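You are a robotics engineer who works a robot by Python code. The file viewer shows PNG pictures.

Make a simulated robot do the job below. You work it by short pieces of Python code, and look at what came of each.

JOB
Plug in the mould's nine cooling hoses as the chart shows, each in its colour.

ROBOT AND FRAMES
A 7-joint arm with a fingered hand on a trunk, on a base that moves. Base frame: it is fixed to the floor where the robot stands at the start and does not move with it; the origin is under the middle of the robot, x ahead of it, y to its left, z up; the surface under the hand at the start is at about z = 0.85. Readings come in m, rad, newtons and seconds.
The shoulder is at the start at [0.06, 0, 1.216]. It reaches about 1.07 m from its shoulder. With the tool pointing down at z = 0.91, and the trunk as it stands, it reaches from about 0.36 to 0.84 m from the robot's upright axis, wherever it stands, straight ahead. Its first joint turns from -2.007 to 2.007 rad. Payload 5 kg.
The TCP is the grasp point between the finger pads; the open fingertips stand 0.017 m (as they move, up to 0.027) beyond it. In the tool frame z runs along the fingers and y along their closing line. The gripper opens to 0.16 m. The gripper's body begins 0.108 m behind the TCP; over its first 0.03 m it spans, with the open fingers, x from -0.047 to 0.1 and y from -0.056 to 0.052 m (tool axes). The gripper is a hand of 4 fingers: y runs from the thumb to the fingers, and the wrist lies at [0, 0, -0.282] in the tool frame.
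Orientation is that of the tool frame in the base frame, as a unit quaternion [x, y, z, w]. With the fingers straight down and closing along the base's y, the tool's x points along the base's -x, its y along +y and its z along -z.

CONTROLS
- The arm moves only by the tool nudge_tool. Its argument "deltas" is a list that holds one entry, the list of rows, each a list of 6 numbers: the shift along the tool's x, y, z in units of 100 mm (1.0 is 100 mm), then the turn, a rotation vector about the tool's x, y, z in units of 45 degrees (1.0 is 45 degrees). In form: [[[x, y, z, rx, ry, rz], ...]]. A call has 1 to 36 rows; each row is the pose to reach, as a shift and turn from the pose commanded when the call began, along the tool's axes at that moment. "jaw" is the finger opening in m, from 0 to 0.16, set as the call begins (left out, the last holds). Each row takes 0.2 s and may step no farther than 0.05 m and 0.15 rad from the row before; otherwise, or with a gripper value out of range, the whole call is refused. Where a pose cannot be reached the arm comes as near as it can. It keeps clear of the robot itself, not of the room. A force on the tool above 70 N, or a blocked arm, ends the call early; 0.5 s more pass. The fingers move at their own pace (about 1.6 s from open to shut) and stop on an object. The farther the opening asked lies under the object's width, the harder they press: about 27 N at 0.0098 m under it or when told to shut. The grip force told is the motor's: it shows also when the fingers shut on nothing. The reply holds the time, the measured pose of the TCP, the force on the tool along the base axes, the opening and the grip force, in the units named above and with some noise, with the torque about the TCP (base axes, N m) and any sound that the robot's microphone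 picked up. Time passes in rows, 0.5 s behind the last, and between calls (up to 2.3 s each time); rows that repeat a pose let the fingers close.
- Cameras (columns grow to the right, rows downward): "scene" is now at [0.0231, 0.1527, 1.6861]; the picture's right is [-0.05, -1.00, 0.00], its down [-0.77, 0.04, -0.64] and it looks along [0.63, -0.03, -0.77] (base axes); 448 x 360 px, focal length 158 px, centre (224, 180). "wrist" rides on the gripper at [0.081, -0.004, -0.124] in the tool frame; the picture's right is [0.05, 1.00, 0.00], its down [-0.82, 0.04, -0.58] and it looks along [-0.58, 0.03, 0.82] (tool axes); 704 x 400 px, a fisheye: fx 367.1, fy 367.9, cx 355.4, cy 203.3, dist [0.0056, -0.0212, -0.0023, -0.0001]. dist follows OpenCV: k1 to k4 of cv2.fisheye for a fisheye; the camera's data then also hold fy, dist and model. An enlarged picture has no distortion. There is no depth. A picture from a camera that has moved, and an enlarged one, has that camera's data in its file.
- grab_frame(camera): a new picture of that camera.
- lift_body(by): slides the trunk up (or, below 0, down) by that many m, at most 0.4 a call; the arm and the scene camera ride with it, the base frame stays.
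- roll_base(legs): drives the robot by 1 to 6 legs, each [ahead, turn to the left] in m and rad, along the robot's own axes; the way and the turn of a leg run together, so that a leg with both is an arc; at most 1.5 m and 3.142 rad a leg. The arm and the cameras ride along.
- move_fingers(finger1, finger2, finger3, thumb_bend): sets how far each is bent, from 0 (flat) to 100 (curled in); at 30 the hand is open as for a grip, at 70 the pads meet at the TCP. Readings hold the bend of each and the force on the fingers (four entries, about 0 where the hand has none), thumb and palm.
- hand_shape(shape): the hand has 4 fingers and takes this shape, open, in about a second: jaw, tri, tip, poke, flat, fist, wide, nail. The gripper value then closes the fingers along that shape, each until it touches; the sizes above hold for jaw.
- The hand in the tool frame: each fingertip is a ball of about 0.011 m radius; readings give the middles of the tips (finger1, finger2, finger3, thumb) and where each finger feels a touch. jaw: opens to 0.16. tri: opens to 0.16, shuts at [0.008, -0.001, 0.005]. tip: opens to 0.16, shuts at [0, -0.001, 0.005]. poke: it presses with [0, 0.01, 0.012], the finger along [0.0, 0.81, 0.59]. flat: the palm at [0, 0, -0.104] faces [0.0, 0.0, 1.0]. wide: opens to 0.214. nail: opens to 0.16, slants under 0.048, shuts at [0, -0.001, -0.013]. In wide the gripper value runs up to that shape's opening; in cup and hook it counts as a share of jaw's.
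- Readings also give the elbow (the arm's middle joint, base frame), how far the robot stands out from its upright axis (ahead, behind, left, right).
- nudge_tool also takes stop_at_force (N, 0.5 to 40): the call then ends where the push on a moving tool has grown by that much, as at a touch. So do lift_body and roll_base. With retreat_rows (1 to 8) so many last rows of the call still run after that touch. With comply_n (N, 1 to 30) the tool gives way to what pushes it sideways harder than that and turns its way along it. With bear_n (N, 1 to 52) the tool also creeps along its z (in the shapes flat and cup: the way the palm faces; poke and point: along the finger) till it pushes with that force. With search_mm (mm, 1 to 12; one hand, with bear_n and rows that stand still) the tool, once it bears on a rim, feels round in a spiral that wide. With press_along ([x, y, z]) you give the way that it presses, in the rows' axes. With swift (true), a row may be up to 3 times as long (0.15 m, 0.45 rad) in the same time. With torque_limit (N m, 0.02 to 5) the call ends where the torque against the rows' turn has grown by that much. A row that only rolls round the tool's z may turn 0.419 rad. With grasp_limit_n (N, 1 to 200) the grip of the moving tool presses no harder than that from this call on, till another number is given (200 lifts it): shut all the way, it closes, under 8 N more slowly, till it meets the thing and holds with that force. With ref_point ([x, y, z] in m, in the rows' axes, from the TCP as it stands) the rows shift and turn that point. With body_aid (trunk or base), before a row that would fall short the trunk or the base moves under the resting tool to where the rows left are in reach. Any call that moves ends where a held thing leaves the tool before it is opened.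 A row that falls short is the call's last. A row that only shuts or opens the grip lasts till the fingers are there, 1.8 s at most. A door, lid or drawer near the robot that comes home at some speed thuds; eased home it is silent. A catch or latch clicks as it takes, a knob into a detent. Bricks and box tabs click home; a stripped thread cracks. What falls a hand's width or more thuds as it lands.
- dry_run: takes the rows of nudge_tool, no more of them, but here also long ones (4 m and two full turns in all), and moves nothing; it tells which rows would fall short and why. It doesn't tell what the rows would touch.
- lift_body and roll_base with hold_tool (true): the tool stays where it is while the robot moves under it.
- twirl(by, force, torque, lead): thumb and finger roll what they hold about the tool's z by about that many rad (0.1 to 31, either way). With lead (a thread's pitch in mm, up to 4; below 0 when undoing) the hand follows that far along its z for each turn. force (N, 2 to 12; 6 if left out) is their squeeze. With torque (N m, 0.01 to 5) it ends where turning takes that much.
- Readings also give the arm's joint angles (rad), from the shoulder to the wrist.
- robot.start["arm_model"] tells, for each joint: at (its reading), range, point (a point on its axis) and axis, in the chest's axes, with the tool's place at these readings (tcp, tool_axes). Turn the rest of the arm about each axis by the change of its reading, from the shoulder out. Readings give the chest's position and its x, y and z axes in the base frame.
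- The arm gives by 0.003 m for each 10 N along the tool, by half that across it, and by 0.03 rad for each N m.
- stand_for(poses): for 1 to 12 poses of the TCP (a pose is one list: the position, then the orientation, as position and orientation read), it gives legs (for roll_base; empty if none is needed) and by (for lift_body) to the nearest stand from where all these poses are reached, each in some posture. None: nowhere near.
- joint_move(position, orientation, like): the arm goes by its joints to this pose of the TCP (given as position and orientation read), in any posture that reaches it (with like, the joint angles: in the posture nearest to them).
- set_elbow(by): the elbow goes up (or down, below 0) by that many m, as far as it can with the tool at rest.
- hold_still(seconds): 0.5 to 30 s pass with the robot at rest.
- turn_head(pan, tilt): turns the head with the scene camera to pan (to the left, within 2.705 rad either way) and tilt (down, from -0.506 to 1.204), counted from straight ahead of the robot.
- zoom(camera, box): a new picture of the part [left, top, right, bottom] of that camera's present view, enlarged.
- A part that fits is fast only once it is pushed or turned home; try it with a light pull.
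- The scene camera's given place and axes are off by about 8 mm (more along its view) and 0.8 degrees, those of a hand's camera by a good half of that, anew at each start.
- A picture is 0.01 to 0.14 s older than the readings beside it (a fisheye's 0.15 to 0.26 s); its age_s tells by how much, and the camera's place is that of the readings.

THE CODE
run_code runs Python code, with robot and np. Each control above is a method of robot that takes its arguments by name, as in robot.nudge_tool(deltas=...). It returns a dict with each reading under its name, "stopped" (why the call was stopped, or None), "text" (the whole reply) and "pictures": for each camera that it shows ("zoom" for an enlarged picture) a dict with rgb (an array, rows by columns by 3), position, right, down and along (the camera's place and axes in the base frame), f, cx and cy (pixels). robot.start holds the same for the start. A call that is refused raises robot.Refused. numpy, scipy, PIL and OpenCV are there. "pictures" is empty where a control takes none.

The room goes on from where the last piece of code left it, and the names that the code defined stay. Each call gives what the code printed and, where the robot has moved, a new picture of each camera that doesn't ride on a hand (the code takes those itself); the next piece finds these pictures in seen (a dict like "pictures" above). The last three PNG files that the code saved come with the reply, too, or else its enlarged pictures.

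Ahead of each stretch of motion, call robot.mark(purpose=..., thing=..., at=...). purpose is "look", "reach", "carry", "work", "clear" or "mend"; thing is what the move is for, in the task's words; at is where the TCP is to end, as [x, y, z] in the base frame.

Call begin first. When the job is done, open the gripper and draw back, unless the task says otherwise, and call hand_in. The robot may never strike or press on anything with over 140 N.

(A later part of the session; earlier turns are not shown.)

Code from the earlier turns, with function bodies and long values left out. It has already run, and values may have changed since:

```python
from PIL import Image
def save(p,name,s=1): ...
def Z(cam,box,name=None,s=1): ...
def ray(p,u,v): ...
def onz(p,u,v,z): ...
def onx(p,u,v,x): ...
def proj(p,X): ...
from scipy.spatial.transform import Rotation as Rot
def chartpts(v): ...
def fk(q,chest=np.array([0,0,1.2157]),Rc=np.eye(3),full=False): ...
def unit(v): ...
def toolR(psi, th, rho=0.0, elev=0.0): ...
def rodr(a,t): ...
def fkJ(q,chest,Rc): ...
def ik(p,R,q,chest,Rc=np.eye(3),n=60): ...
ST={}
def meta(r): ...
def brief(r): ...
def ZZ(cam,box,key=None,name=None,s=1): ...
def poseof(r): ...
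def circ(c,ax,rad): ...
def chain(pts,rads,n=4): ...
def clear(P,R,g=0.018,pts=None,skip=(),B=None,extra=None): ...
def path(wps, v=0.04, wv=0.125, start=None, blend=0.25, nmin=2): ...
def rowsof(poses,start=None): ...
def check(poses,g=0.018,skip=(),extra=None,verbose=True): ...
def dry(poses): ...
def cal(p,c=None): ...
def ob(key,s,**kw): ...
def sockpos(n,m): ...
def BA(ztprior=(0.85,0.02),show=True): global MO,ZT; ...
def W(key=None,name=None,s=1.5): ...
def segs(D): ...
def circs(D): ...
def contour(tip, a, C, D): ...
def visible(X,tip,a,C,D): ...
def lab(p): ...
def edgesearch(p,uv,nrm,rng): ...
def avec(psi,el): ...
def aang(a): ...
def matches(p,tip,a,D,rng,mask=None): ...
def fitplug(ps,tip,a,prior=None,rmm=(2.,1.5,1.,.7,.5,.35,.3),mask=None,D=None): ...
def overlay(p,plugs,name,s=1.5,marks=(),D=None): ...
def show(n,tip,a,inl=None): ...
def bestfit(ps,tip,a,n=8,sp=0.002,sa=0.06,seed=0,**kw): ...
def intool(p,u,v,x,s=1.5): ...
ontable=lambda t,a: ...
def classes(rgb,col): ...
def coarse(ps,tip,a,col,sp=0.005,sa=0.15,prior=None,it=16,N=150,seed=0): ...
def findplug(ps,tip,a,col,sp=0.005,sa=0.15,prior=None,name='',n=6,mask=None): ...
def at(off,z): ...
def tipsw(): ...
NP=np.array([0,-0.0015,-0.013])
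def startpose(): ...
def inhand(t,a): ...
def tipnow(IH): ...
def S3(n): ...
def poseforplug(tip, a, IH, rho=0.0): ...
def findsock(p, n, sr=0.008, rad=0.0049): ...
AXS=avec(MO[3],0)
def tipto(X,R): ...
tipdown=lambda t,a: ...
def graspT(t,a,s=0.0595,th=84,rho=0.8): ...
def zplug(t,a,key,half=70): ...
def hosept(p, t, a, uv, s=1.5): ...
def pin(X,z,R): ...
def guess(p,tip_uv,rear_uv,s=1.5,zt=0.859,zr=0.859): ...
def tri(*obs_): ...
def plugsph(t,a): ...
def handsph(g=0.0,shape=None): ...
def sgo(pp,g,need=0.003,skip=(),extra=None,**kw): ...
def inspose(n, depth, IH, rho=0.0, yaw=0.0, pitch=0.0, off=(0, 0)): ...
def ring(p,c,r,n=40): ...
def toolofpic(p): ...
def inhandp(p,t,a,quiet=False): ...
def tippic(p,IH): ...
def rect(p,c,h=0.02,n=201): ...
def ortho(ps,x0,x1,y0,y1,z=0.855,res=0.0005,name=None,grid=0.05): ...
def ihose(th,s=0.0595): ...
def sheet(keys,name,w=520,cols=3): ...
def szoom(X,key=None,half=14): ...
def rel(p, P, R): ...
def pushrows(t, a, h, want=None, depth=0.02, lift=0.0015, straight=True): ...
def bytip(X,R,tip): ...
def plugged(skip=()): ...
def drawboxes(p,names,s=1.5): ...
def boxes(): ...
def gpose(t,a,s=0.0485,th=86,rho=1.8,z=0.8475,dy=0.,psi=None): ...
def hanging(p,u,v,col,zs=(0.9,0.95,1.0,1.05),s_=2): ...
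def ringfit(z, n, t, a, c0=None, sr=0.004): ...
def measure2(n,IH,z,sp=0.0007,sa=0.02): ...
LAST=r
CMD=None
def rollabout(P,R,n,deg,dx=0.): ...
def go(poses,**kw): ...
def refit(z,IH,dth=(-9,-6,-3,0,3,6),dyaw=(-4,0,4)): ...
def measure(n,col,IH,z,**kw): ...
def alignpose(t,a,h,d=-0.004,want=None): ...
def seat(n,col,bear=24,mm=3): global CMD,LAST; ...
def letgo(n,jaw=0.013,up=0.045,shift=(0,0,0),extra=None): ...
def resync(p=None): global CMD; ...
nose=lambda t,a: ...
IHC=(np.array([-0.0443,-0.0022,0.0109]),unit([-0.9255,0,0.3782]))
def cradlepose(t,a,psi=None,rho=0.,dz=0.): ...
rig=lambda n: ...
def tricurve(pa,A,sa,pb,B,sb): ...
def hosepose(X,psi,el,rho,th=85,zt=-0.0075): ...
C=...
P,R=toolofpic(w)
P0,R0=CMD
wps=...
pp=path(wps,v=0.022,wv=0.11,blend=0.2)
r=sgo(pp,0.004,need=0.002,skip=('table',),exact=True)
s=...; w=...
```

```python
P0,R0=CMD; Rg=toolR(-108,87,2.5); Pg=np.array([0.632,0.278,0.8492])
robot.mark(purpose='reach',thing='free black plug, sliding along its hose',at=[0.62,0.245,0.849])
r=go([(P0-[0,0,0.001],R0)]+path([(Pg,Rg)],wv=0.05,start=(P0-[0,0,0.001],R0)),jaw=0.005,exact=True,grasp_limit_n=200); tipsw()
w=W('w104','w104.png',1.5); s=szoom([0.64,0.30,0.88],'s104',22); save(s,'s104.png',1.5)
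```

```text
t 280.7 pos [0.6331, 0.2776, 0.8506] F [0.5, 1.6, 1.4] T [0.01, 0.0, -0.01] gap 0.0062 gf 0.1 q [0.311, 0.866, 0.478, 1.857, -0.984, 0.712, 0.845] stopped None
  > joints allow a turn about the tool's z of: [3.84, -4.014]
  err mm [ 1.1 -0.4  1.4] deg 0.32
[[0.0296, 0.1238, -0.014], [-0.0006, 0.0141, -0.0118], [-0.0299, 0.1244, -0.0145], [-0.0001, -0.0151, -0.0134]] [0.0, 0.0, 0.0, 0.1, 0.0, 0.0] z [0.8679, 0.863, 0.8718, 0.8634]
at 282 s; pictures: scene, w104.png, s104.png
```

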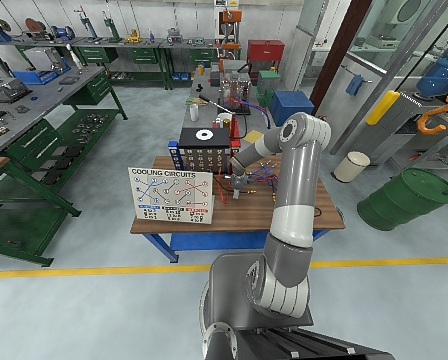

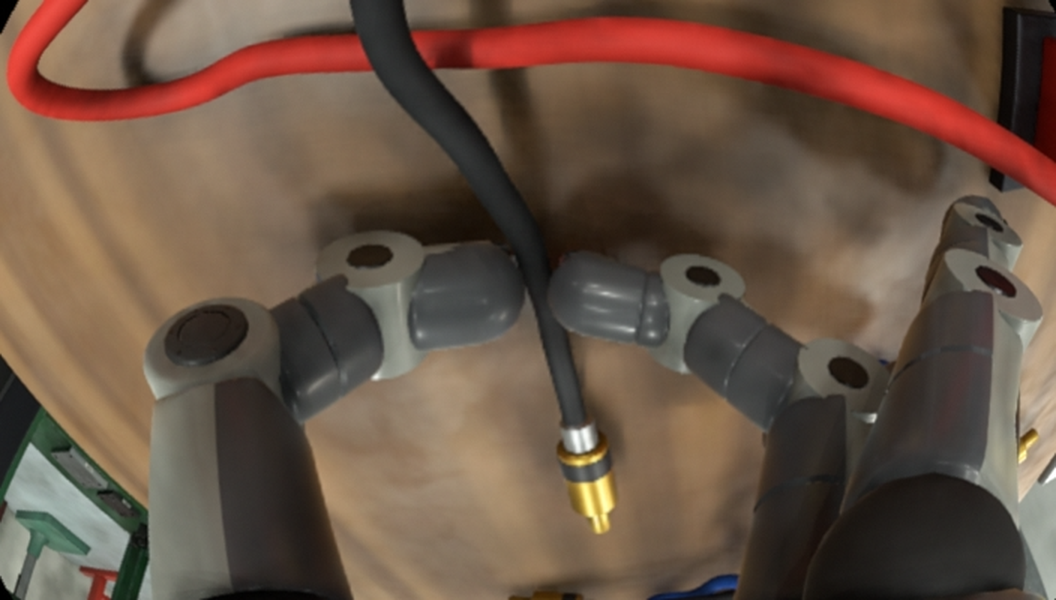

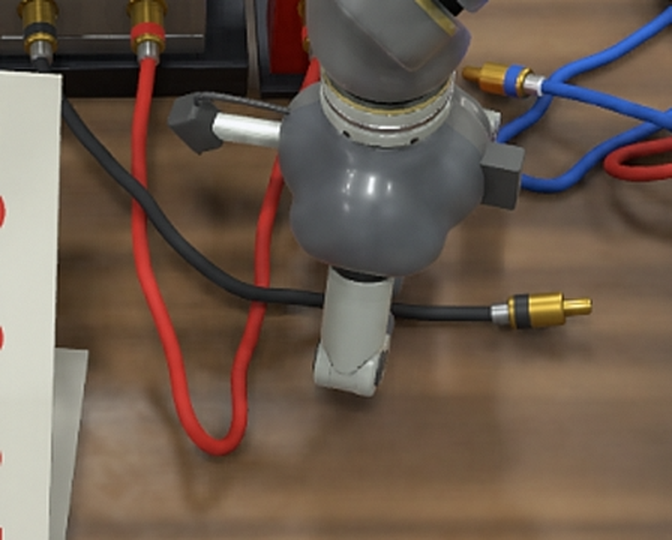

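```python
P0,R0=CMD; Rg=toolR(-96,86,2.0)
r=go([(P0+[0.001,0.003,0],toolR(-102,86.5,2.2)),(P0+[0.002,0.004,-0.0005],Rg)],exact=True,quiet=True)
P0=CMD[0]
pp=[(P0,Rg)]+[(P0+[dx,dy,0],Rg) for dx,dy in((0.0005,-0.008),(0.001,-0.02),(0.001,-0.03),(0.001,-0.034))]
r=go(pp,jaw=0.012,exact=True); tipsw()
w=W('w105','w105.png',1.5); s=szoom([0.64,0.30,0.88],'s105',22); save(s,'s105.png',1.5)
```

```text
t 287.0 pos [0.6347, 0.2475, 0.8505] F [0.3, 0.9, 0.0] T [-0.01, -0.03, 0.0] gap 0.013 gf 0.0 q [0.368, 0.867, 0.485, 1.862, -1.021, 0.712, 0.613] stopped None
  > touch: [-, [-0.002, 0.0087, -0.0088], -, [-0.0024, -0.0088, -0.0099]]
  > joints allow a turn about the tool's z of: [4.189, -3.665]
  err mm [-0.3 -0.5  1.8] deg 0.40
[[0.0298, 0.1194, -0.0091], [-0.0002, 0.0183, -0.011], [-0.0299, 0.1244, -0.0145], [-0.0003, -0.0189, -0.0137]] [0.0, 1.4, 0.1, 0.0, 1.2, 0.0] z [0.8613, 0.8621, 0.8714, 0.8635]
at 287 s; pictures: scene, w105.png, s105.png
```

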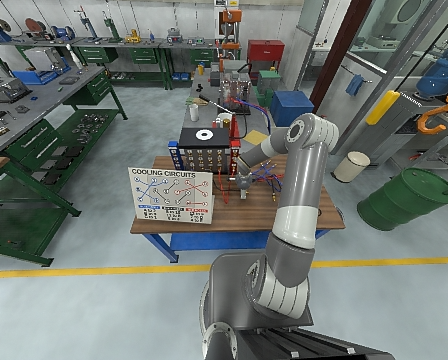

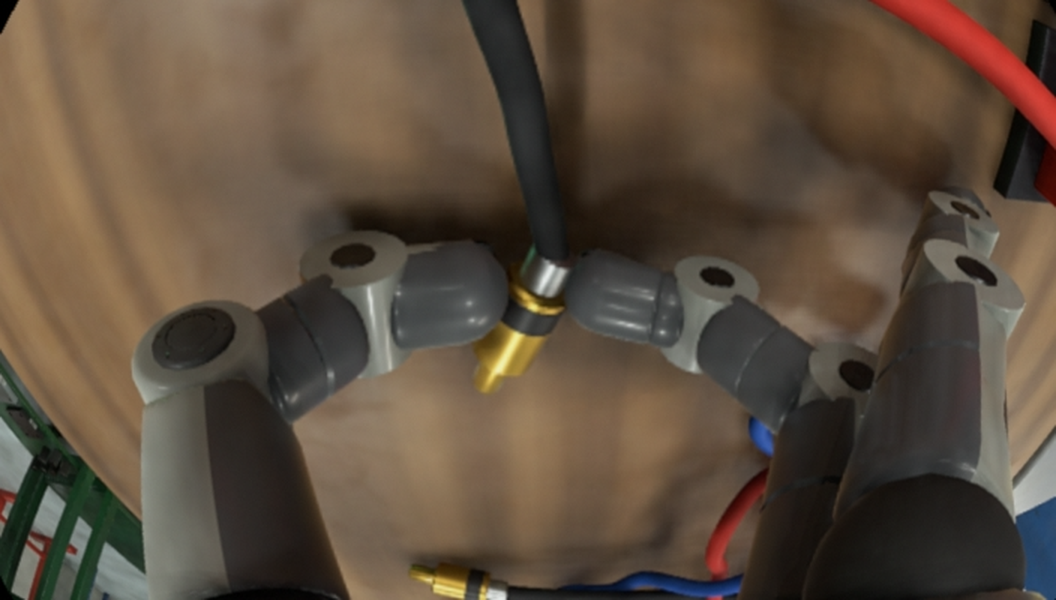

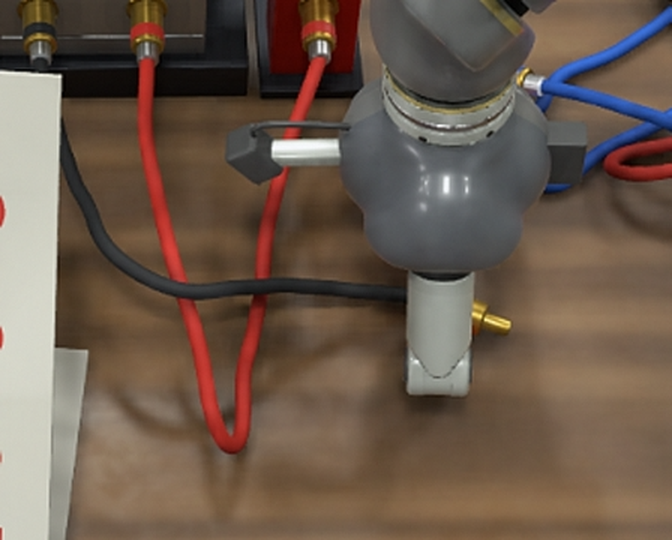

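```python
z=ZZ('wrist',[280,130,430,310],'z105'); P,R=toolofpic(z)
a0=avec(np.radians(-116),0); t0=P+R@(NP+[0,0,0.004])+a0*0.048
t2,a2=findplug([z],t0,a0,'black',sp=0.003,sa=0.15,prior=nose if False else None,name='swivel'); inhandp(z,t2,a2)
o1=overlay(z,[(t2,a2)],None,1)
P0,R0=CMD; Rg=toolR(-108,86,1.8); Pg=P0+R0@NP-Rg@NP+[0,0.0005,-0.0017]
r=go([(P0+[0,0,-0.0008],toolR(-102,86,1.9)),(Pg,Rg)],exact=True,quiet=True)
r=go([(Pg,Rg)]*2,jaw=0.0075,exact=True); tipsw()
z=ZZ('wrist',[280,130,430,310],'z106'); P,R=toolofpic(z)
t3,a3=findplug([z],t2,a2,'black',sp=0.003,sa=0.2,name='swivel'); inhandp(z,t3,a3)
o2=overlay(z,[(t3,a3)],None,1); S=Image.new('RGB',(1408,704)); S.paste(o1,(0,0)); S.paste(o2,(704,0)); S.save('o.png')
```

```text
swivel tip [0.6173 0.2089 0.8576] psi -115.7 el 0.5 inl (74, 466)
  in hand: s 0.0423 off [-0.0007  0.003   0.0067] theta 86.9 yaw -19.8 tip [-0.0404 -0.0128 -0.0042]
t 289.1 pos [0.6349, 0.2459, 0.851] F [1.7, 0.4, 4.0] T [-0.08, -0.44, 0.01] gap 0.0105 gf 9.9 q [0.337, 0.864, 0.449, 1.843, -0.967, 0.717, 0.78] stopped None
  > mean force: [0.7, 0.38, 2.1]
  > touch: [[0.0311, 0.1126, 0.0034], [-0.0018, 0.0078, -0.0104], [-0.0303, 0.1075, 0.0068], [-0.0012, -0.0088, -0.0119]]
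  > joints allow a turn about the tool's z of: [4.014, -3.84]
  err mm [ 0.2 -2.3  4. ] deg 0.68
[[0.0303, 0.1136, -0.006], [0.0002, 0.0165, -0.0122], [-0.0301, 0.1078, -0.0017], [-0.0003, -0.0176, -0.0141]] [3.2, 9.7, 0.8, 0.0, 9.6, 0.1] z [0.8591, 0.8638, 0.8593, 0.8644]
swivel tip [0.6121 0.2094 0.8585] psi -123.8 el -0.7 inl (74, 372)
  in hand: s 0.0436 off [-0.0004  0.0028  0.0048] theta 85.6 yaw -15.8 tip [-0.0422 -0.0105 -0.005 ]
at 289 s; pictures: scene, o.png
```

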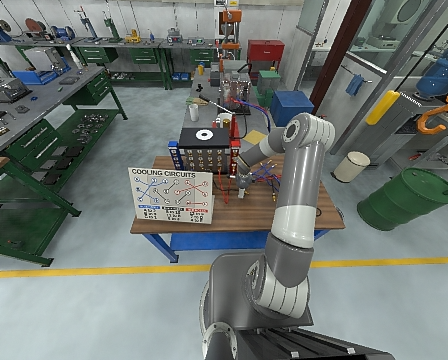

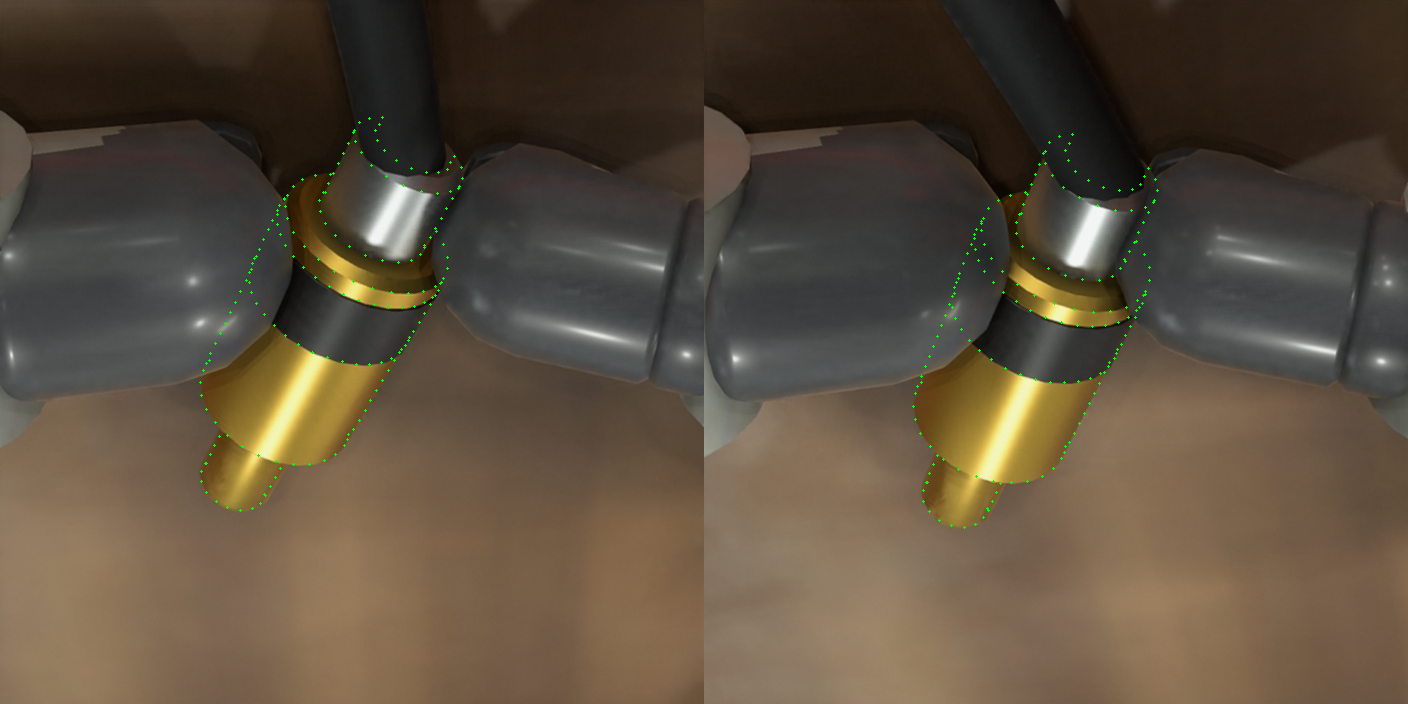

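```python
P0,R0=poseof(LAST); resync(ST['z106'])
CMD=(CMD[0]-[0,0,0.002],CMD[1])
Pn=np.array([0.620,0.306,0.8488]); Rn=toolR(-97,87,2.3)
pp=path([(np.array([0.622,0.27,0.8488]),toolR(-95,87,2.3)),(Pn,Rn)],v=0.014,wv=0.08,start=CMD)
r=sgo(pp,0.012,need=0.002,skip=('table',),jaw=0.0115,exact=True); tipsw()
w=W('w107','w107.png',1.3); z=ZZ('wrist',[280,130,430,310],'z107'); P,R=toolofpic(z)
a0=avec(np.radians(-113),0); t0=P+R@(NP+[0,0.002,0.004])+a0*0.044
t3,a3=findplug([z],t0,a0,'black',sp=0.003,sa=0.2,name='swivel'); inhandp(z,t3,a3); overlay(z,[(t3,a3)],'o.png',1)
```

```text
7 rows; ik err 0.0002 q [ 0.27  0.86  0.49  1.9  -1.01  0.67  0.76] 
  clear: [(0.0162, ('f1', 'pF'), 3), (0.0328, ('f1', 'mbase'), 6), (0.0328, ('f1', 'postR'), 1), (0.0347, ('f3', 'pF'), 6), (0.0441, ('f2', 'pF'), 5), (0.0492, ('f3', 'postR'), 6)]
t 291.1 pos [0.6204, 0.3048, 0.8486] F [0.8, -3.0, 0.8] T [0.14, 0.01, -0.27] gap 0.0121 gf 0.1 q [0.288, 0.859, 0.501, 1.899, -1.009, 0.682, 0.747] stopped None
  > touch: [-, [-0.001, 0.0076, -0.0103], -, [-0.0015, -0.0102, -0.0094]]
  > joints allow a turn about the tool's z of: [4.014, -3.84]
  err mm [ 0.4 -1.2 -0.2] deg 0.52
[[0.0301, 0.1247, -0.0152], [-0.0002, 0.0175, -0.0113], [-0.0299, 0.1244, -0.0153], [0.0002, -0.0192, -0.0136]] [0.0, 2.0, 0.0, 0.1, 1.9, 0.1] z [0.867, 0.8605, 0.8698, 0.8615]
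swivel tip [0.6046 0.2644 0.8584] psi -112.0 el 0.4 inl (75, 433)
  in hand: s 0.0444 off [-0.0007  0.0032  0.005 ] theta 88.3 yaw -14.6 tip [-0.0436 -0.0095 -0.0068]
at 291 s; pictures: scene, w107.png, o.png
```

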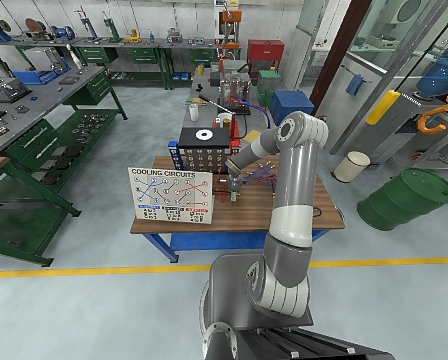

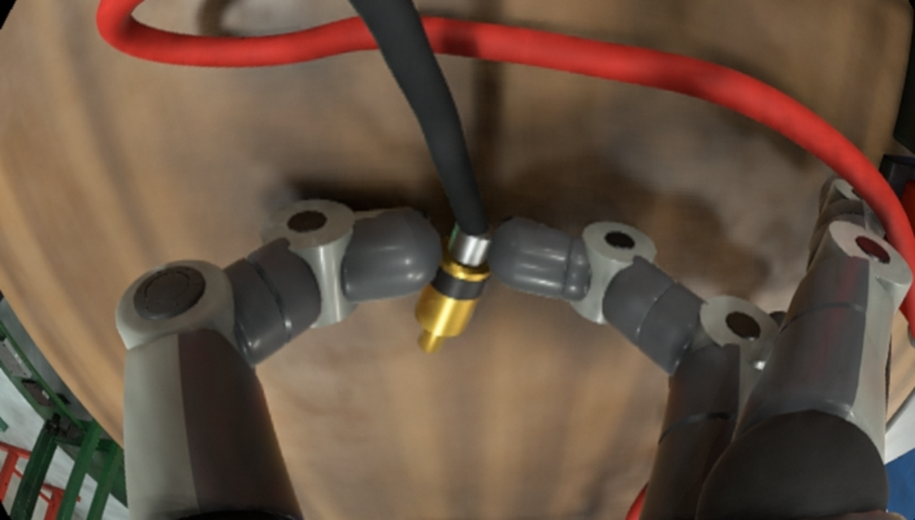

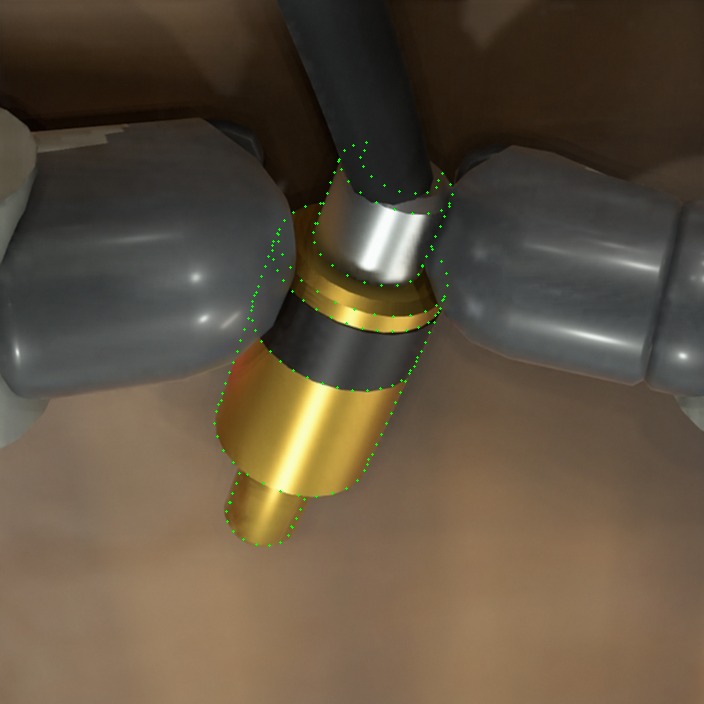

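```python
Pg,Rg=rel(z,*gpose(t3,a3,0.0495,86,1.8,0.8485,psi=-108)); Pg[2]=CMD[0][2]-0.0008; print(Pg-CMD[0])
r=go(path([(Pg,Rg)],wv=0.12),jaw=0.0155,exact=True); tipsw()
z=ZZ('wrist',[280,130,430,310],'z108')
t4,a4=findplug([z],t3,a3,'black',sp=0.005,sa=0.2,name='swivel'); inhandp(z,t4,a4); overlay(z,[(t4,a4)],'o.png',1)
```

```text
[ 0.0048  0.0028 -0.0008]
t 292.4 pos [0.6235, 0.3098, 0.8482] F [-1.1, -1.2, 1.7] T [0.03, -0.02, -0.1] gap 0.0157 gf 0.1 q [0.239, 0.869, 0.468, 1.854, -0.958, 0.73, 0.878] stopped None
  > touch: [-, -, -, [0.0033, -0.0175, -0.0019]]
  > joints allow a turn about the tool's z of: [3.84, -4.014]
  err mm [-1.3  1.   0.2] deg 0.62
[[0.0302, 0.1259, -0.0164], [-0.0005, 0.0183, -0.0114], [-0.0299, 0.1244, -0.0153], [-0.0004, -0.02, -0.0134]] [0.0, 0.1, 0.0, 0.0, 1.5, 0.0] z [0.8655, 0.86, 0.8682, 0.8611]
swivel tip [0.6027 0.2673 0.8584] psi -118.1 el 0.4 inl (94, 420)
  in hand: s 0.0487 off [-0.0004  0.0034  0.0042] theta 86.9 yaw -9.9 tip [-0.0482 -0.0065 -0.0063]
at 292 s; pictures: scene, o.png
```

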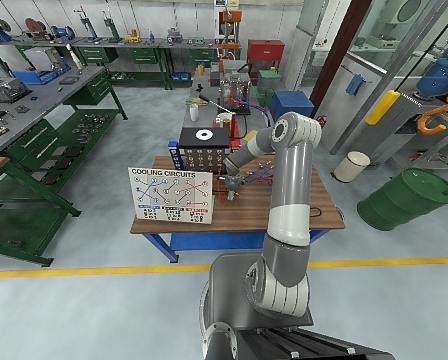

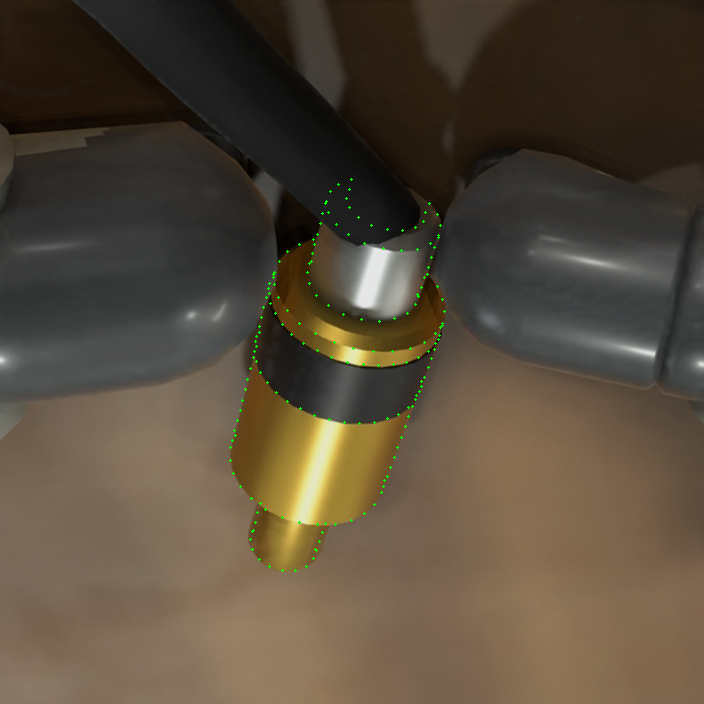

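```python
P0,R0=CMD; P0=P0+R0[:,1]*0.0015+R0[:,0]*0.0005
r=go([(P0,R0)]*2,jaw=0.0075,exact=True); tipsw()
z=ZZ('wrist',[280,130,430,310],'z109'); t5,a5=findplug([z],t4,a4,'black',sp=0.003,sa=0.2,name='swivel'); inhandp(z,t5,a5)
o1=overlay(z,[(t5,a5)],None,1); o1.save('o.png')
```

```text
t 293.3 pos [0.6262, 0.3097, 0.8499] F [1.7, -0.6, 2.8] T [0.05, -0.35, -0.12] gap 0.0087 gf 9.8 q [0.239, 0.867, 0.468, 1.852, -0.958, 0.726, 0.881] stopped None
  > touch: [[0.0314, 0.1156, 0.001], [-0.0004, 0.0055, -0.0124], [-0.0297, 0.1114, 0.0036], [-0.0006, -0.0056, -0.0103]]
  > joints allow a turn about the tool's z of: [3.84, -4.014]
  err mm [-0.2  0.9  1.9] deg 0.44
[[0.0299, 0.1157, -0.0081], [-0.0004, 0.013, -0.0143], [-0.0304, 0.1119, -0.0047], [-0.0011, -0.0165, -0.0152]] [2.0, 7.0, 0.6, 0.1, 5.8, 0.0] z [0.8594, 0.8646, 0.8597, 0.8647]
swivel tip [0.612  0.2615 0.857 ] psi -106.5 el -0.6 inl (72, 331)
  in hand: s 0.0506 off [0.0003 0.0009 0.0037] theta 85.8 yaw 1.6 tip [-0.0502  0.0008 -0.0056]
at 293 s; pictures: scene, o.png
```

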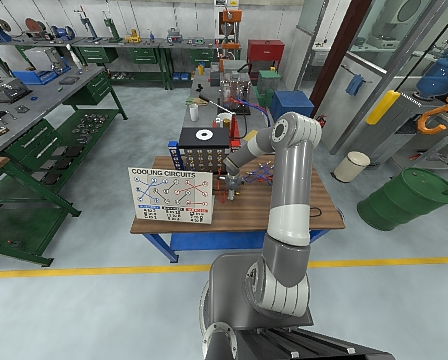

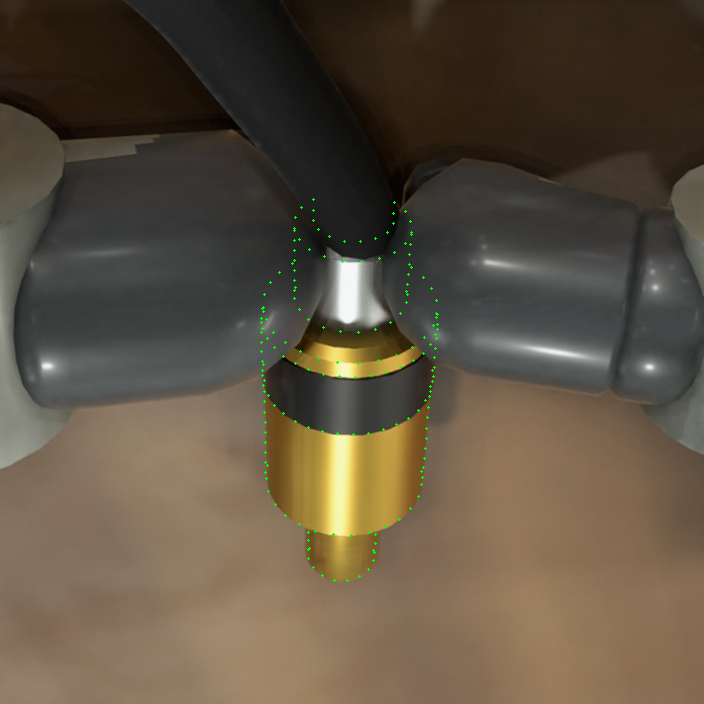

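```python
robot.mark(purpose='carry',thing='black plug to socket 8',at=[0.765,0.396,0.965])
r=go([(P0+[0,-0.2*h,h],R0) for h in(0.006,0.011,0.0155)],exact=True); tipsw()
z=ZZ('wrist',[280,130,430,310],'z110'); P,R=toolofpic(z)
a0=avec(np.radians(-107),np.radians(-12)); t0=P+R@(NP+[0,0,0.005])+a0*0.050
t6,a6=findplug([z],t0,a0,'black',sp=0.003,sa=0.2,name='held'); IH=inhandp(z,t6,a6); overlay(z,[(t6,a6)],'o.png',1)
```

```text
t 294.4 pos [0.6253, 0.3081, 0.8637] F [-1.9, -0.2, -1.2] T [-0.01, 0.02, -0.01] gap 0.0067 gf 1.2 q [0.265, 0.845, 0.497, 1.857, -0.958, 0.764, 0.852] stopped None
  > touch: [-, [-0.0022, 0.0055, -0.0076], -, [-0.0021, -0.0069, -0.009]]
  > joints allow a turn about the tool's z of: [3.84, -4.014]
  err mm [-1.1  2.4  0.2] deg 0.50
[[0.0299, 0.1136, -0.0072], [-0.0001, 0.0141, -0.0114], [-0.0299, 0.1155, -0.0072], [-0.0007, -0.0167, -0.0137]] [0.0, 2.7, 0.0, 0.1, 0.5, 0.0] z [0.8716, 0.8754, 0.8756, 0.877]
held tip [0.6084 0.261  0.8612] psi -109.8 el -8.9 inl (72, 351)
  in hand: s 0.0519 off [0.0015 0.0016 0.0068] theta 77.4 yaw -2.1 tip [-0.0491 -0.0018  0.0052]
at 294 s; pictures: scene, o.png
```

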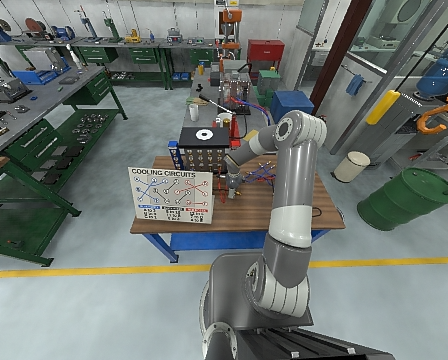

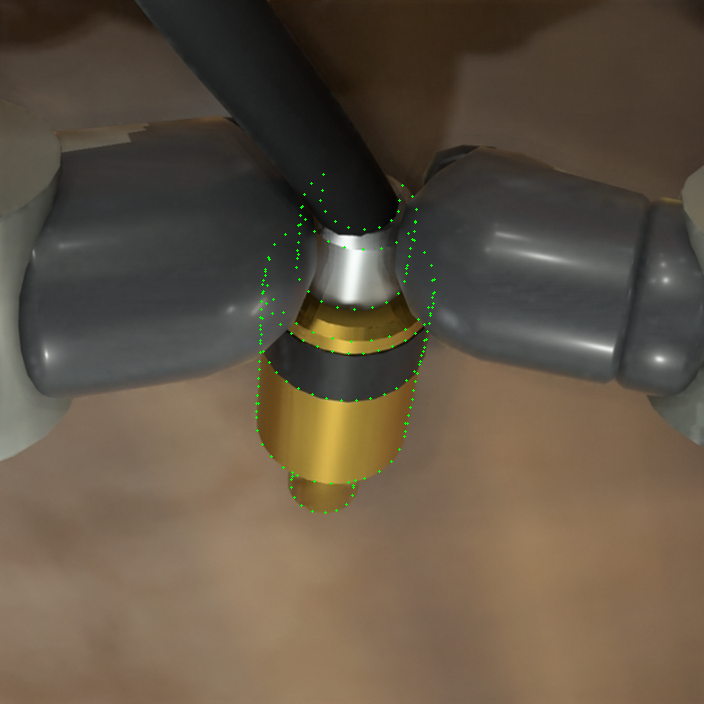

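```python
P1,R1=CMD
r=go([(P1,R1)]*3,jaw=0.002,exact=True); tipsw()
z=ZZ('wrist',[280,130,430,310],'z111'); P,R=toolofpic(z)
t6,a6=findplug([z],*tippic(z,IHC),'black',sp=0.004,sa=0.2,name='held'); IH=inhandp(z,t6,a6); overlay(z,[(t6,a6)],'o.png',1)
```

```text
t 295.8 pos [0.6258, 0.3078, 0.8639] F [0.4, -0.1, -0.1] T [-0.04, -0.01, -0.07] gap 0.0039 gf 27.4 q [0.267, 0.843, 0.497, 1.857, -0.956, 0.763, 0.852] stopped None
  > mean force: [0.04, -0.61, -0.8]
  > touch: [-, [-0.0009, 0.0049, -0.0101], -, [-0.0011, -0.0046, -0.0093]]
  > joints allow a turn about the tool's z of: [3.84, -4.014]
  err mm [-0.6  2.1  0.4] deg 0.48
[[0.0294, 0.0993, 0.0025], [-0.0001, 0.0124, -0.0137], [-0.03, 0.102, 0.0017], [0.0002, -0.0149, -0.0138]] [0.0, 17.3, 0.0, 0.1, 16.0, 0.0] z [0.8619, 0.8779, 0.8667, 0.8773]
held tip [0.6126 0.2585 0.8689] psi -104.8 el -1.3 inl (65, 353)
  in hand: s 0.0515 off [0.0006 0.0014 0.0063] theta 84.9 yaw 3.1 tip [-0.0506  0.0027 -0.0022]
at 296 s; pictures: scene, o.png
```

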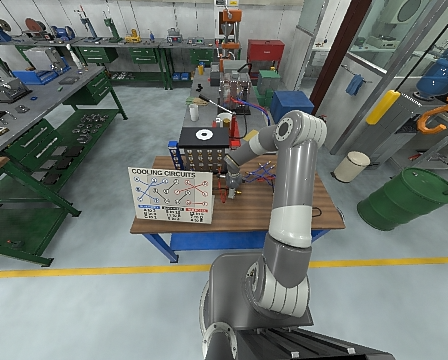

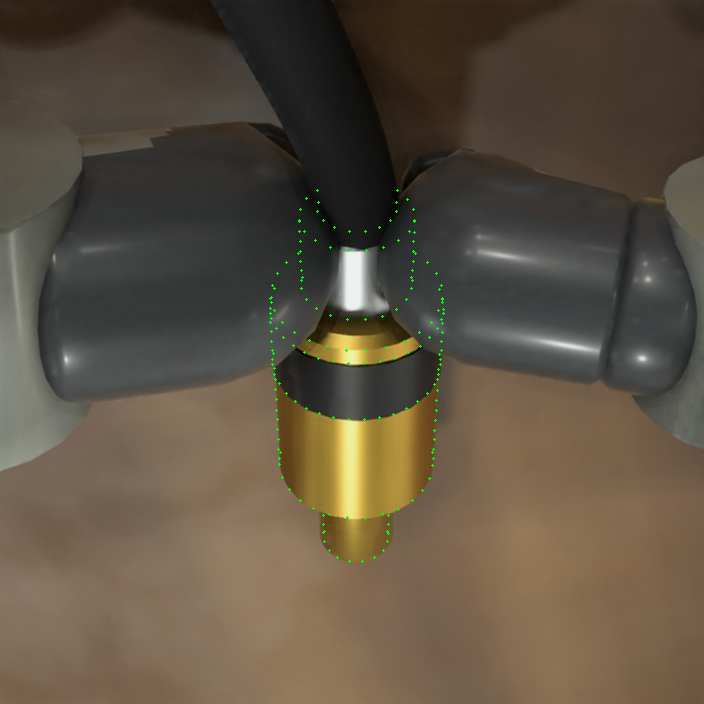

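```python
wps=[(np.array([0.626,0.302,0.925]),toolR(-105,86,4)),(np.array([0.655,0.335,0.975]),toolR(-48,84,6)),(np.array([0.712,0.392,0.972]),toolR(0,79,8))]
pp=path(wps,v=0.028,wv=0.13)
r=sgo(pp,0.006,need=0.001,skip=('table',),exact=True)
if r:
    tipsw(); w=W('w112','w112.png',1.3); z=ZLAST=ZZ('wrist',[280,150,430,330],'z112')
    t,a,inl=refit(z,IH,dth=(-20,-16,-12,-8,-4,0,3),dyaw=(-4,0,3)); show('held',t,a,inl); IH=inhandp(z,t,a); overlay(z,[(t,a)],'o.png',1)
```

```text
18 rows; ik err 0.0002 q [ 0.5   0.89  0.94  1.74 -1.14  0.87 -0.96] 
  clear: [(0.0077, ('f1', 'pF'), 2), (0.0175, ('cam', 'chart'), 10), (0.0243, ('f3', 'pF'), 5), (0.0354, ('f1', 'p12'), 6), (0.0371, ('f3', 'mould'), 12), (0.0432, ('f3', 'postR'), 7)]
t 299.9 pos [0.7119, 0.3916, 0.9734] F [-0.3, -0.6, -1.3] T [-0.03, 0.01, -0.01] gap 0.0033 gf 27.1 q [0.503, 0.887, 0.941, 1.738, -1.131, 0.871, -0.967] stopped None
  > touch: [-, [-0.0018, 0.0051, -0.0085], -, [0.0, -0.0047, -0.0093]]
  > joints allow a turn about the tool's z of: [5.76, -2.094]
  err mm [-0.1 -0.4  1.4] deg 0.35
[[0.0302, 0.0937, 0.0046], [-0.0001, 0.0124, -0.0137], [-0.0299, 0.0947, 0.0045], [0.0002, -0.0149, -0.0138]] [0.0, 18.7, 0.1, 0.0, 18.8, 0.0] z [0.9768, 0.9885, 0.9882, 0.9846]
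held tip [0.7606 0.3915 0.9864] psi 0.3 el 8.7 inl 64
  in hand: s 0.0522 off [0.0004 0.0016 0.0079] theta 87.7 yaw 1.5 tip [-0.0518  0.0015 -0.003 ]
at 300 s; pictures: scene, w112.png, o.png
```

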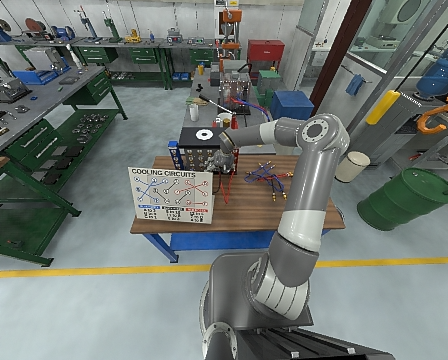

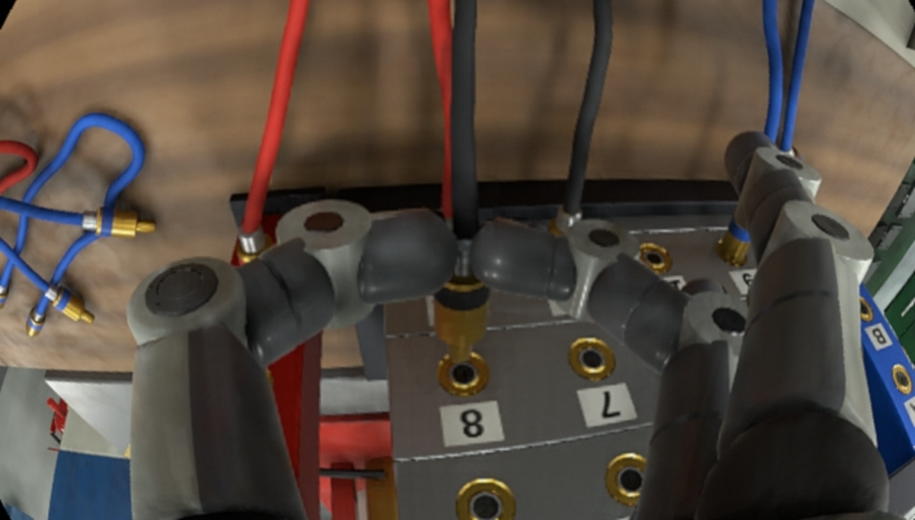

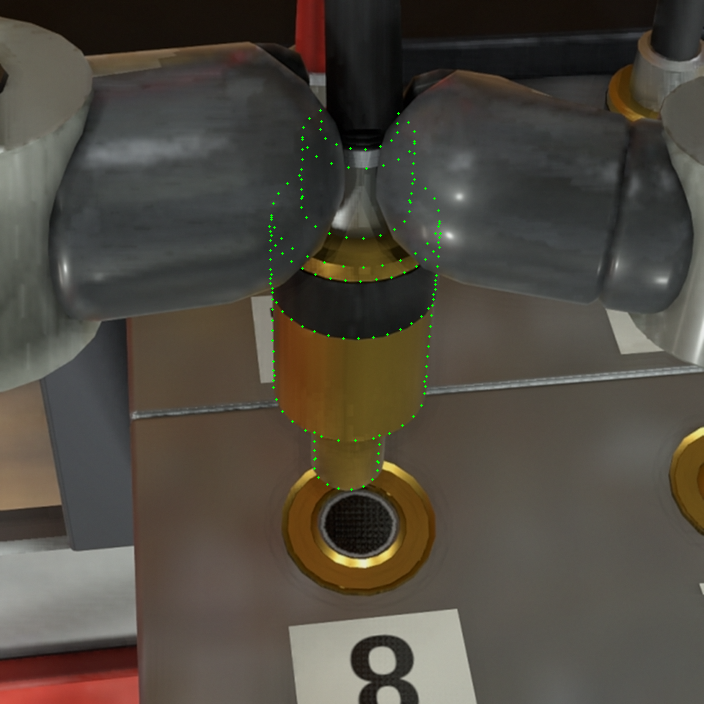

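```python
for rho in(10,25,35,45,55,65):
    for pit,yw in((0,3),(3,3),(5,3)):
        P,R=inspose('8',0.0135,IH,rho,yw,pit); print(rho,pit,yw,'a',np.round(np.degrees(aang(R@IH[1])),1),clear(P,R,0.006,extra=plugged())[:4])
```

```text
10 0 3 a [2.8 0.5] [(-0.0175, 'palm', 'top'), (-0.0106, 'f3', 'top'), (-0.0072, 'palm', 'mould'), (-0.0001, 'f3', 'mould')]
10 3 3 a [2.3 3.5] [(-0.0124, 'palm', 'top'), (-0.0051, 'f3', 'top'), (-0.0014, 'palm', 'mould'), (0.0013, 'f3', 'mould')]
10 5 3 a [1.9 5.4] [(-0.0085, 'palm', 'top'), (-0.0016, 'f3', 'top'), (0.0009, 'f3', 'mould'), (0.0025, 'palm', 'mould')]
25 0 3 a [2.5 1.3] [(-0.0138, 'palm', 'top'), (-0.0106, 'f3', 'top'), (-0.0036, 'palm', 'postR'), (-0.0001, 'f3', 'mould')]
25 3 3 a [1.3 4. ] [(-0.0089, 'palm', 'top'), (-0.0056, 'f3', 'top'), (0.0013, 'f3', 'mould'), (0.0028, 'palm', 'postR')]
25 5 3 a [0.4 5.8] [(-0.0065, 'palm', 'top'), (-0.0023, 'f3', 'top'), (0.0009, 'f3', 'mould'), (0.007, 'palm', 'postR')]
35 0 3 a [2.3 1.7] [(-0.0129, 'palm', 'top'), (-0.0106, 'f3', 'top'), (-0.0065, 'palm', 'postR'), (-0.0001, 'f3', 'mould')]
35 3 3 a [0.6 4.2] [(-0.0065, 'palm', 'top'), (-0.0051, 'f3', 'top'), (-0.0003, 'palm', 'postR'), (0.0013, 'f3', 'mould')]
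35 5 3 a [-0.6  5.8] [(-0.0022, 'palm', 'top'), (-0.0019, 'f3', 'top'), (0.0009, 'f3', 'mould'), (0.0034, 'palm', 'postR')]
45 0 3 a [1.9 2.1] [(-0.0102, 'f3', 'top'), (-0.0098, 'palm', 'top'), (-0.0072, 'palm', 'postR'), (-0.0001, 'f3', 'mould')]
45 3 3 a [-0.2  4.2] [(-0.005, 'palm', 'top'), (-0.0047, 'f3', 'top'), (-0.0014, 'palm', 'postR'), (0.0013, 'f3', 'mould')]
45 5 3 a [-1.6  5.7] [(-0.0013, 'palm', 'top'), (-0.001, 'f3', 'top'), (0.0009, 'f3', 'mould'), (0.0025, 'palm', 'postR')]
55 0 3 a [1.5 2.5] [(-0.0072, 'palm', 'postR'), (-0.0005, 'f3', 'top'), (-0.0001, 'f3', 'mould'), (0.0018, 'f3', 'postR')]
55 3 3 a [-0.9  4.2] [(-0.0014, 'palm', 'postR'), (0.0013, 'f3', 'mould'), (0.0021, 'f3', 'top'), (0.0072, 'f3', 'postR')]
55 5 3 a [-2.6  5.3] [(0.0009, 'f3', 'mould'), (0.0025, 'palm', 'postR'), (0.0046, 'f3', 'top'), (0.0097, 'palm', 'top')]
65 0 3 a [1.1 2.7] [(-0.0072, 'palm', 'postR'), (-0.0001, 'f3', 'mould'), (0.0004, 'f3', 'postR'), (0.0089, 'th', 'pF')]
65 3 3 a [-1.6  4. ] [(-0.0014, 'palm', 'postR'), (0.0013, 'f3', 'mould'), (0.0059, 'f3', 'postR'), (0.0104, 'th', 'pF')]
65 5 3 a [-3.4  4.8] [(0.0009, 'f3', 'mould'), (0.0025, 'palm', 'postR'), (0.0094, 'f3', 'postR'), (0.0116, 'th', 'pF')]
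at 300 s; pictures: none, as the robot has not moved
```

```python
P8,R8=inspose('8',-0.014,IH,55,3,5); WANT=R8@IH[1]
pp=path([(P8,R8)],v=0.02,wv=0.125)
r=sgo(pp,0.006,need=0.003,exact=True)
if r:
    tipsw(); w=W('w113','w113.png',1.3); z=ZLAST=ZZ('wrist',[280,150,430,330],'z113')
    t,a,h,IH=measure('8','black',IH,z,dth=(-8,-4,0,3),dyaw=(-4,0,4))
```

```text
9 rows; ik err 0.0000 q [ 0.93  1.53  1.32  1.59 -0.81  0.88 -1.63] 
  clear: [(0.022, ('th', 'pF'), 8), (0.0275, ('f3', 'top'), 8), (0.0277, ('th', 'p12'), 8), (0.0284, ('f3', 'mould'), 8), (0.03, ('palm', 'postR'), 8), (0.0307, ('palm', 'top'), 7)]
t 302.3 pos [0.731, 0.4025, 0.9663] F [-0.2, -0.6, -1.3] T [0.02, -0.02, 0.03] gap 0.0029 gf 27.3 q [0.923, 1.525, 1.311, 1.588, -0.787, 0.881, -1.642] stopped None
  > touch: [-, [-0.0011, 0.0051, -0.0071], -, [-0.0007, -0.0047, -0.0074]]
  > joints allow a turn about the tool's z of: [5.934, -1.571]
  err mm [1.  0.3 0.1] deg 0.64
[[0.0302, 0.0937, 0.0046], [0.0001, 0.0117, -0.0117], [-0.0299, 0.0947, 0.0045], [0.0003, -0.0131, -0.0141]] [0.1, 17.6, 0.0, 0.0, 18.1, 0.0] z [1.0383, 0.9825, 1.0444, 0.9634]
held tip [0.7797 0.3955 0.9744] psi -5.0 el 5.5 inl 55
  in hand: s 0.0510 off [0.     0.0018 0.0086] theta 90.0 yaw 0.5 tip [-0.051   0.0008 -0.0044]
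  hole off [1.7 0.4] ring [1.6 0.4] r 5.0 sc 0.76  tip-hole mm [-15.2  -2.   -0. ]
at 302 s; pictures: scene, w113.png, o.png
```

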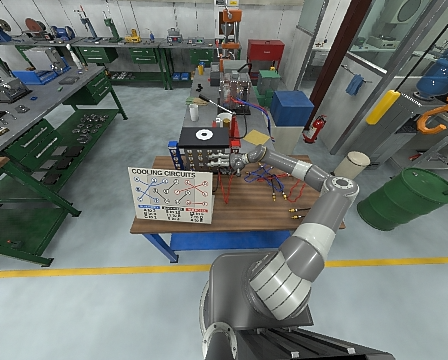

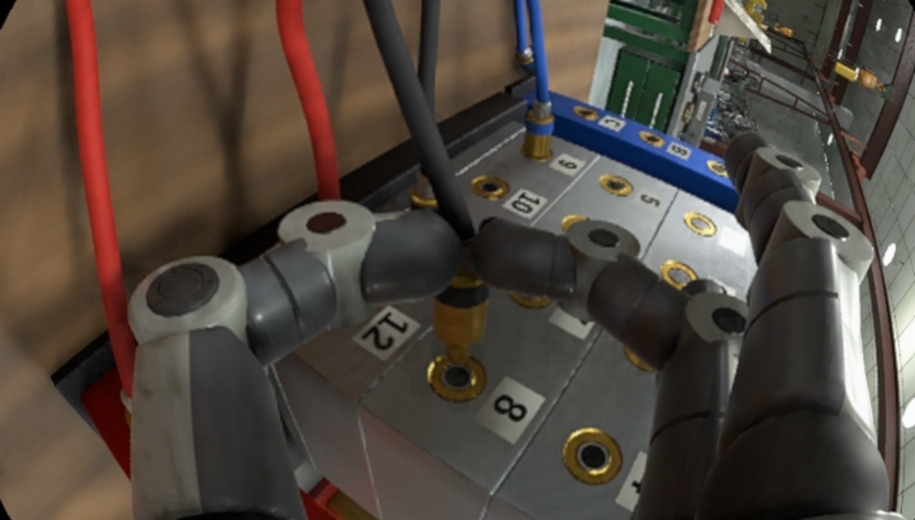

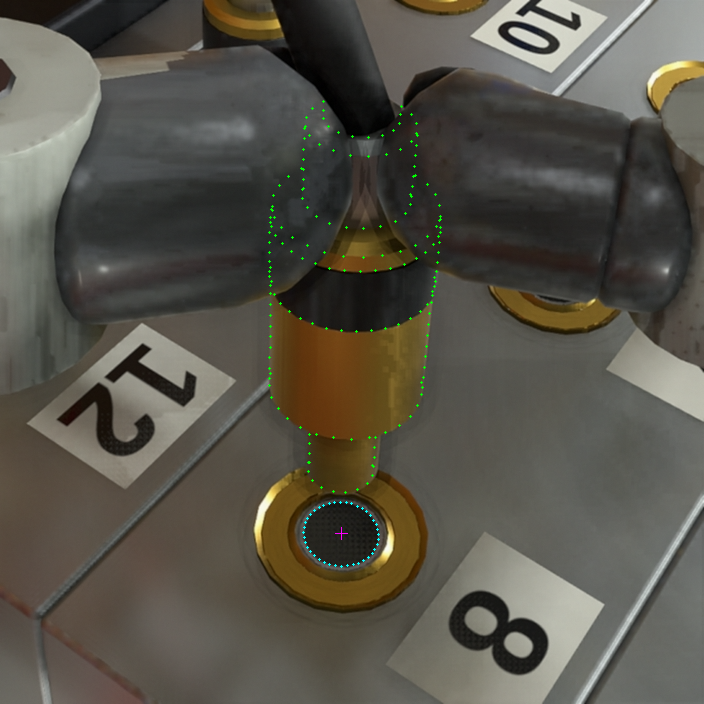

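```python
want=avec(np.radians(-2.3),np.radians(3.6))
pp=[alignpose(t,a,h,d,want) for d in(-0.009,-0.004,-0.001,0.002,0.005,0.008)]
check(pp,0.006,extra=plugged())
robot.mark(purpose='work',thing='push black plug into socket 8',at=[float(x) for x in pp[-1][0]+AXS*0.006])
r=go(pp,exact=True,stop_at_force=9); tipsw()
z=ZLAST=ZZ('wrist',[280,150,430,330],'z114'); t,a,h,IH=measure2('8',IH,z,sp=0.001,sa=0.03)
```

```text
6 rows; ik err 0.0001 q [ 0.84  1.53  1.32  1.44 -0.79  1.03 -1.73] 
  clear: [(0.0006, ('palm', 'postR'), 5), (0.0026, ('f3', 'top'), 5), (0.0058, ('f3', 'mould'), 5), (0.0076, ('palm', 'top'), 5), (0.0098, ('f3', 'postR'), 5), (0.0183, ('th', 'pF'), 5)]
t 304.0 pos [0.7507, 0.4029, 0.9664] F [-5.3, -0.1, -0.8] T [-0.03, -0.02, -0.05] gap 0.0029 gf 26.9 q [0.843, 1.517, 1.319, 1.442, -0.775, 1.037, -1.724] stopped None
  > touch: [-, [0.0003, 0.0047, -0.0076], -, [-0.0011, -0.0054, -0.0069]]
  > joints allow a turn about the tool's z of: [5.934, -1.396]
  err mm [-2.   1.1 -1.5] deg 0.54
[[0.0302, 0.0937, 0.0046], [0.0001, 0.0117, -0.0117], [-0.0299, 0.0947, 0.0045], [0.0003, -0.0131, -0.0141]] [0.0, 18.2, 0.1, 0.0, 20.0, 0.0] z [1.0392, 0.9826, 1.0433, 0.9636]
held tip [0.7999 0.3974 0.9737] psi -2.2 el 4.4 inl 56
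  in hand: s 0.0507 off [-0.      0.0018  0.0083] theta 90.6 yaw 1.3 tip [-0.0507  0.0014 -0.0052]
  hole off [0.8 0. ]  tip-hole mm [ 5.   0.8 -0.2]
at 304 s; pictures: scene, o.png
```

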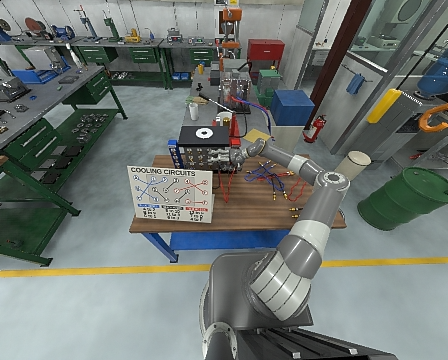

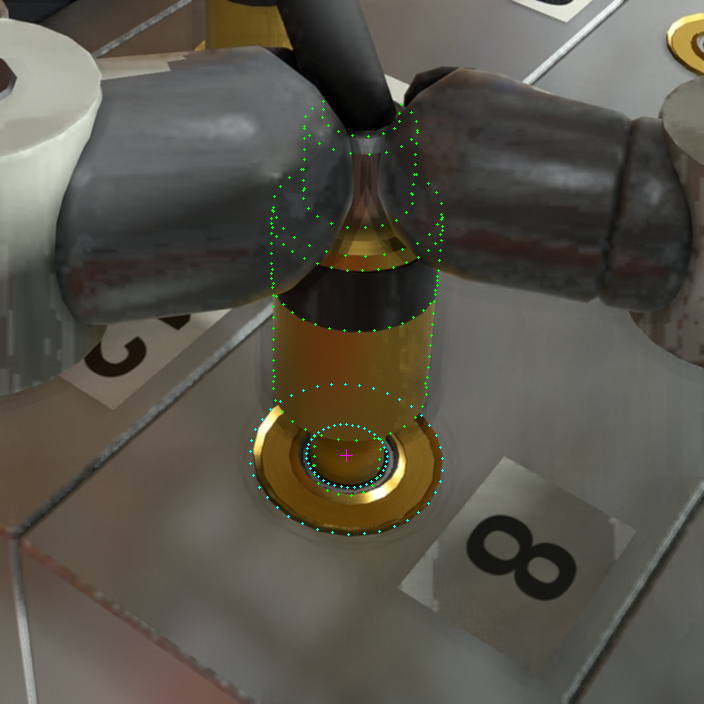

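```python
def repivot(IH,th,yaw=0.):
    F=IH[0]-IH[1]*0.0505; a=unit([-np.sin(np.radians(th)),np.sin(np.radians(yaw)),np.cos(np.radians(th))]); return F+a*0.0505,a
def deep(h,IHn,rho,d):
    # commanded pose for the plug `d` deep on the axis through h (picture frame)
    P,R=poseforplug(h+AXS*d,AXS,IHn,rho); return P+DCMD,R
DCMD=CMD[0]-toolofpic(z)[0]; print(DCMD); DCMD=DCMD-AXS*(DCMD@AXS)-np.array([0,-0.0003,0.0004])
IHn=repivot(IH,79,-3.5)
Pa,Ra=deep(h,IHn,55,0.008); print(Pa-CMD[0],np.degrees(Rot.from_matrix(CMD[1].T@Ra).as_rotvec()))
print(clear(*poseforplug(h+AXS*0.0135,AXS,IHn,55),0.006,extra=plugged())[:4])
```

```text
[ 0.003  -0.0012  0.001 ]
[ 0.0004 -0.0023  0.0038] [-0.2806 -6.9426 -2.0384]
[(0.0032, 'f3', 'mould'), (0.0064, 'f3', 'top'), (0.0093, 'palm', 'postR'), (0.0165, 'palm', 'top')]
at 304 s; pictures: none, as the robot has not moved
```

```python
pp=path([(Pa,Ra)],wv=0.06,start=CMD)+[(Pa+AXS*x+np.array([0,-0.0008,0.0012])*min(1,x/0.01),Ra) for x in(0.003,0.006,0.009,0.012,0.014)]
r=go(pp,exact=True,stop_at_force=25); tipsw()
z=ZLAST=ZZ('wrist',[280,150,430,330],'z115','z115.png')
```

```text
t 306.0 pos [0.7561, 0.4013, 0.9689] F [-24.5, 0.7, -6.3] T [0.0, 0.26, -0.01] gap 0.0 gf 27.1 q [0.894, 1.518, 1.325, 1.532, -0.775, 0.871, -1.662] stopped None
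  > touch: [-, [-0.0024, 0.0037, -0.0057], -, [-0.0051, -0.0056, -0.0026]]
  > joints allow a turn about the tool's z of: [5.934, -1.396]
  err mm [-11.    2.6  -4. ] deg 1.71
[[0.0302, 0.0937, 0.0046], [-0.0002, 0.0114, -0.0109], [-0.0299, 0.0947, 0.0045], [-0.0004, -0.0139, -0.0131]] [0.0, 21.0, 0.0, 0.0, 53.1, 0.0] z [1.0394, 0.9843, 1.0481, 0.9648]
at 306 s; pictures: scene, z115.png
```

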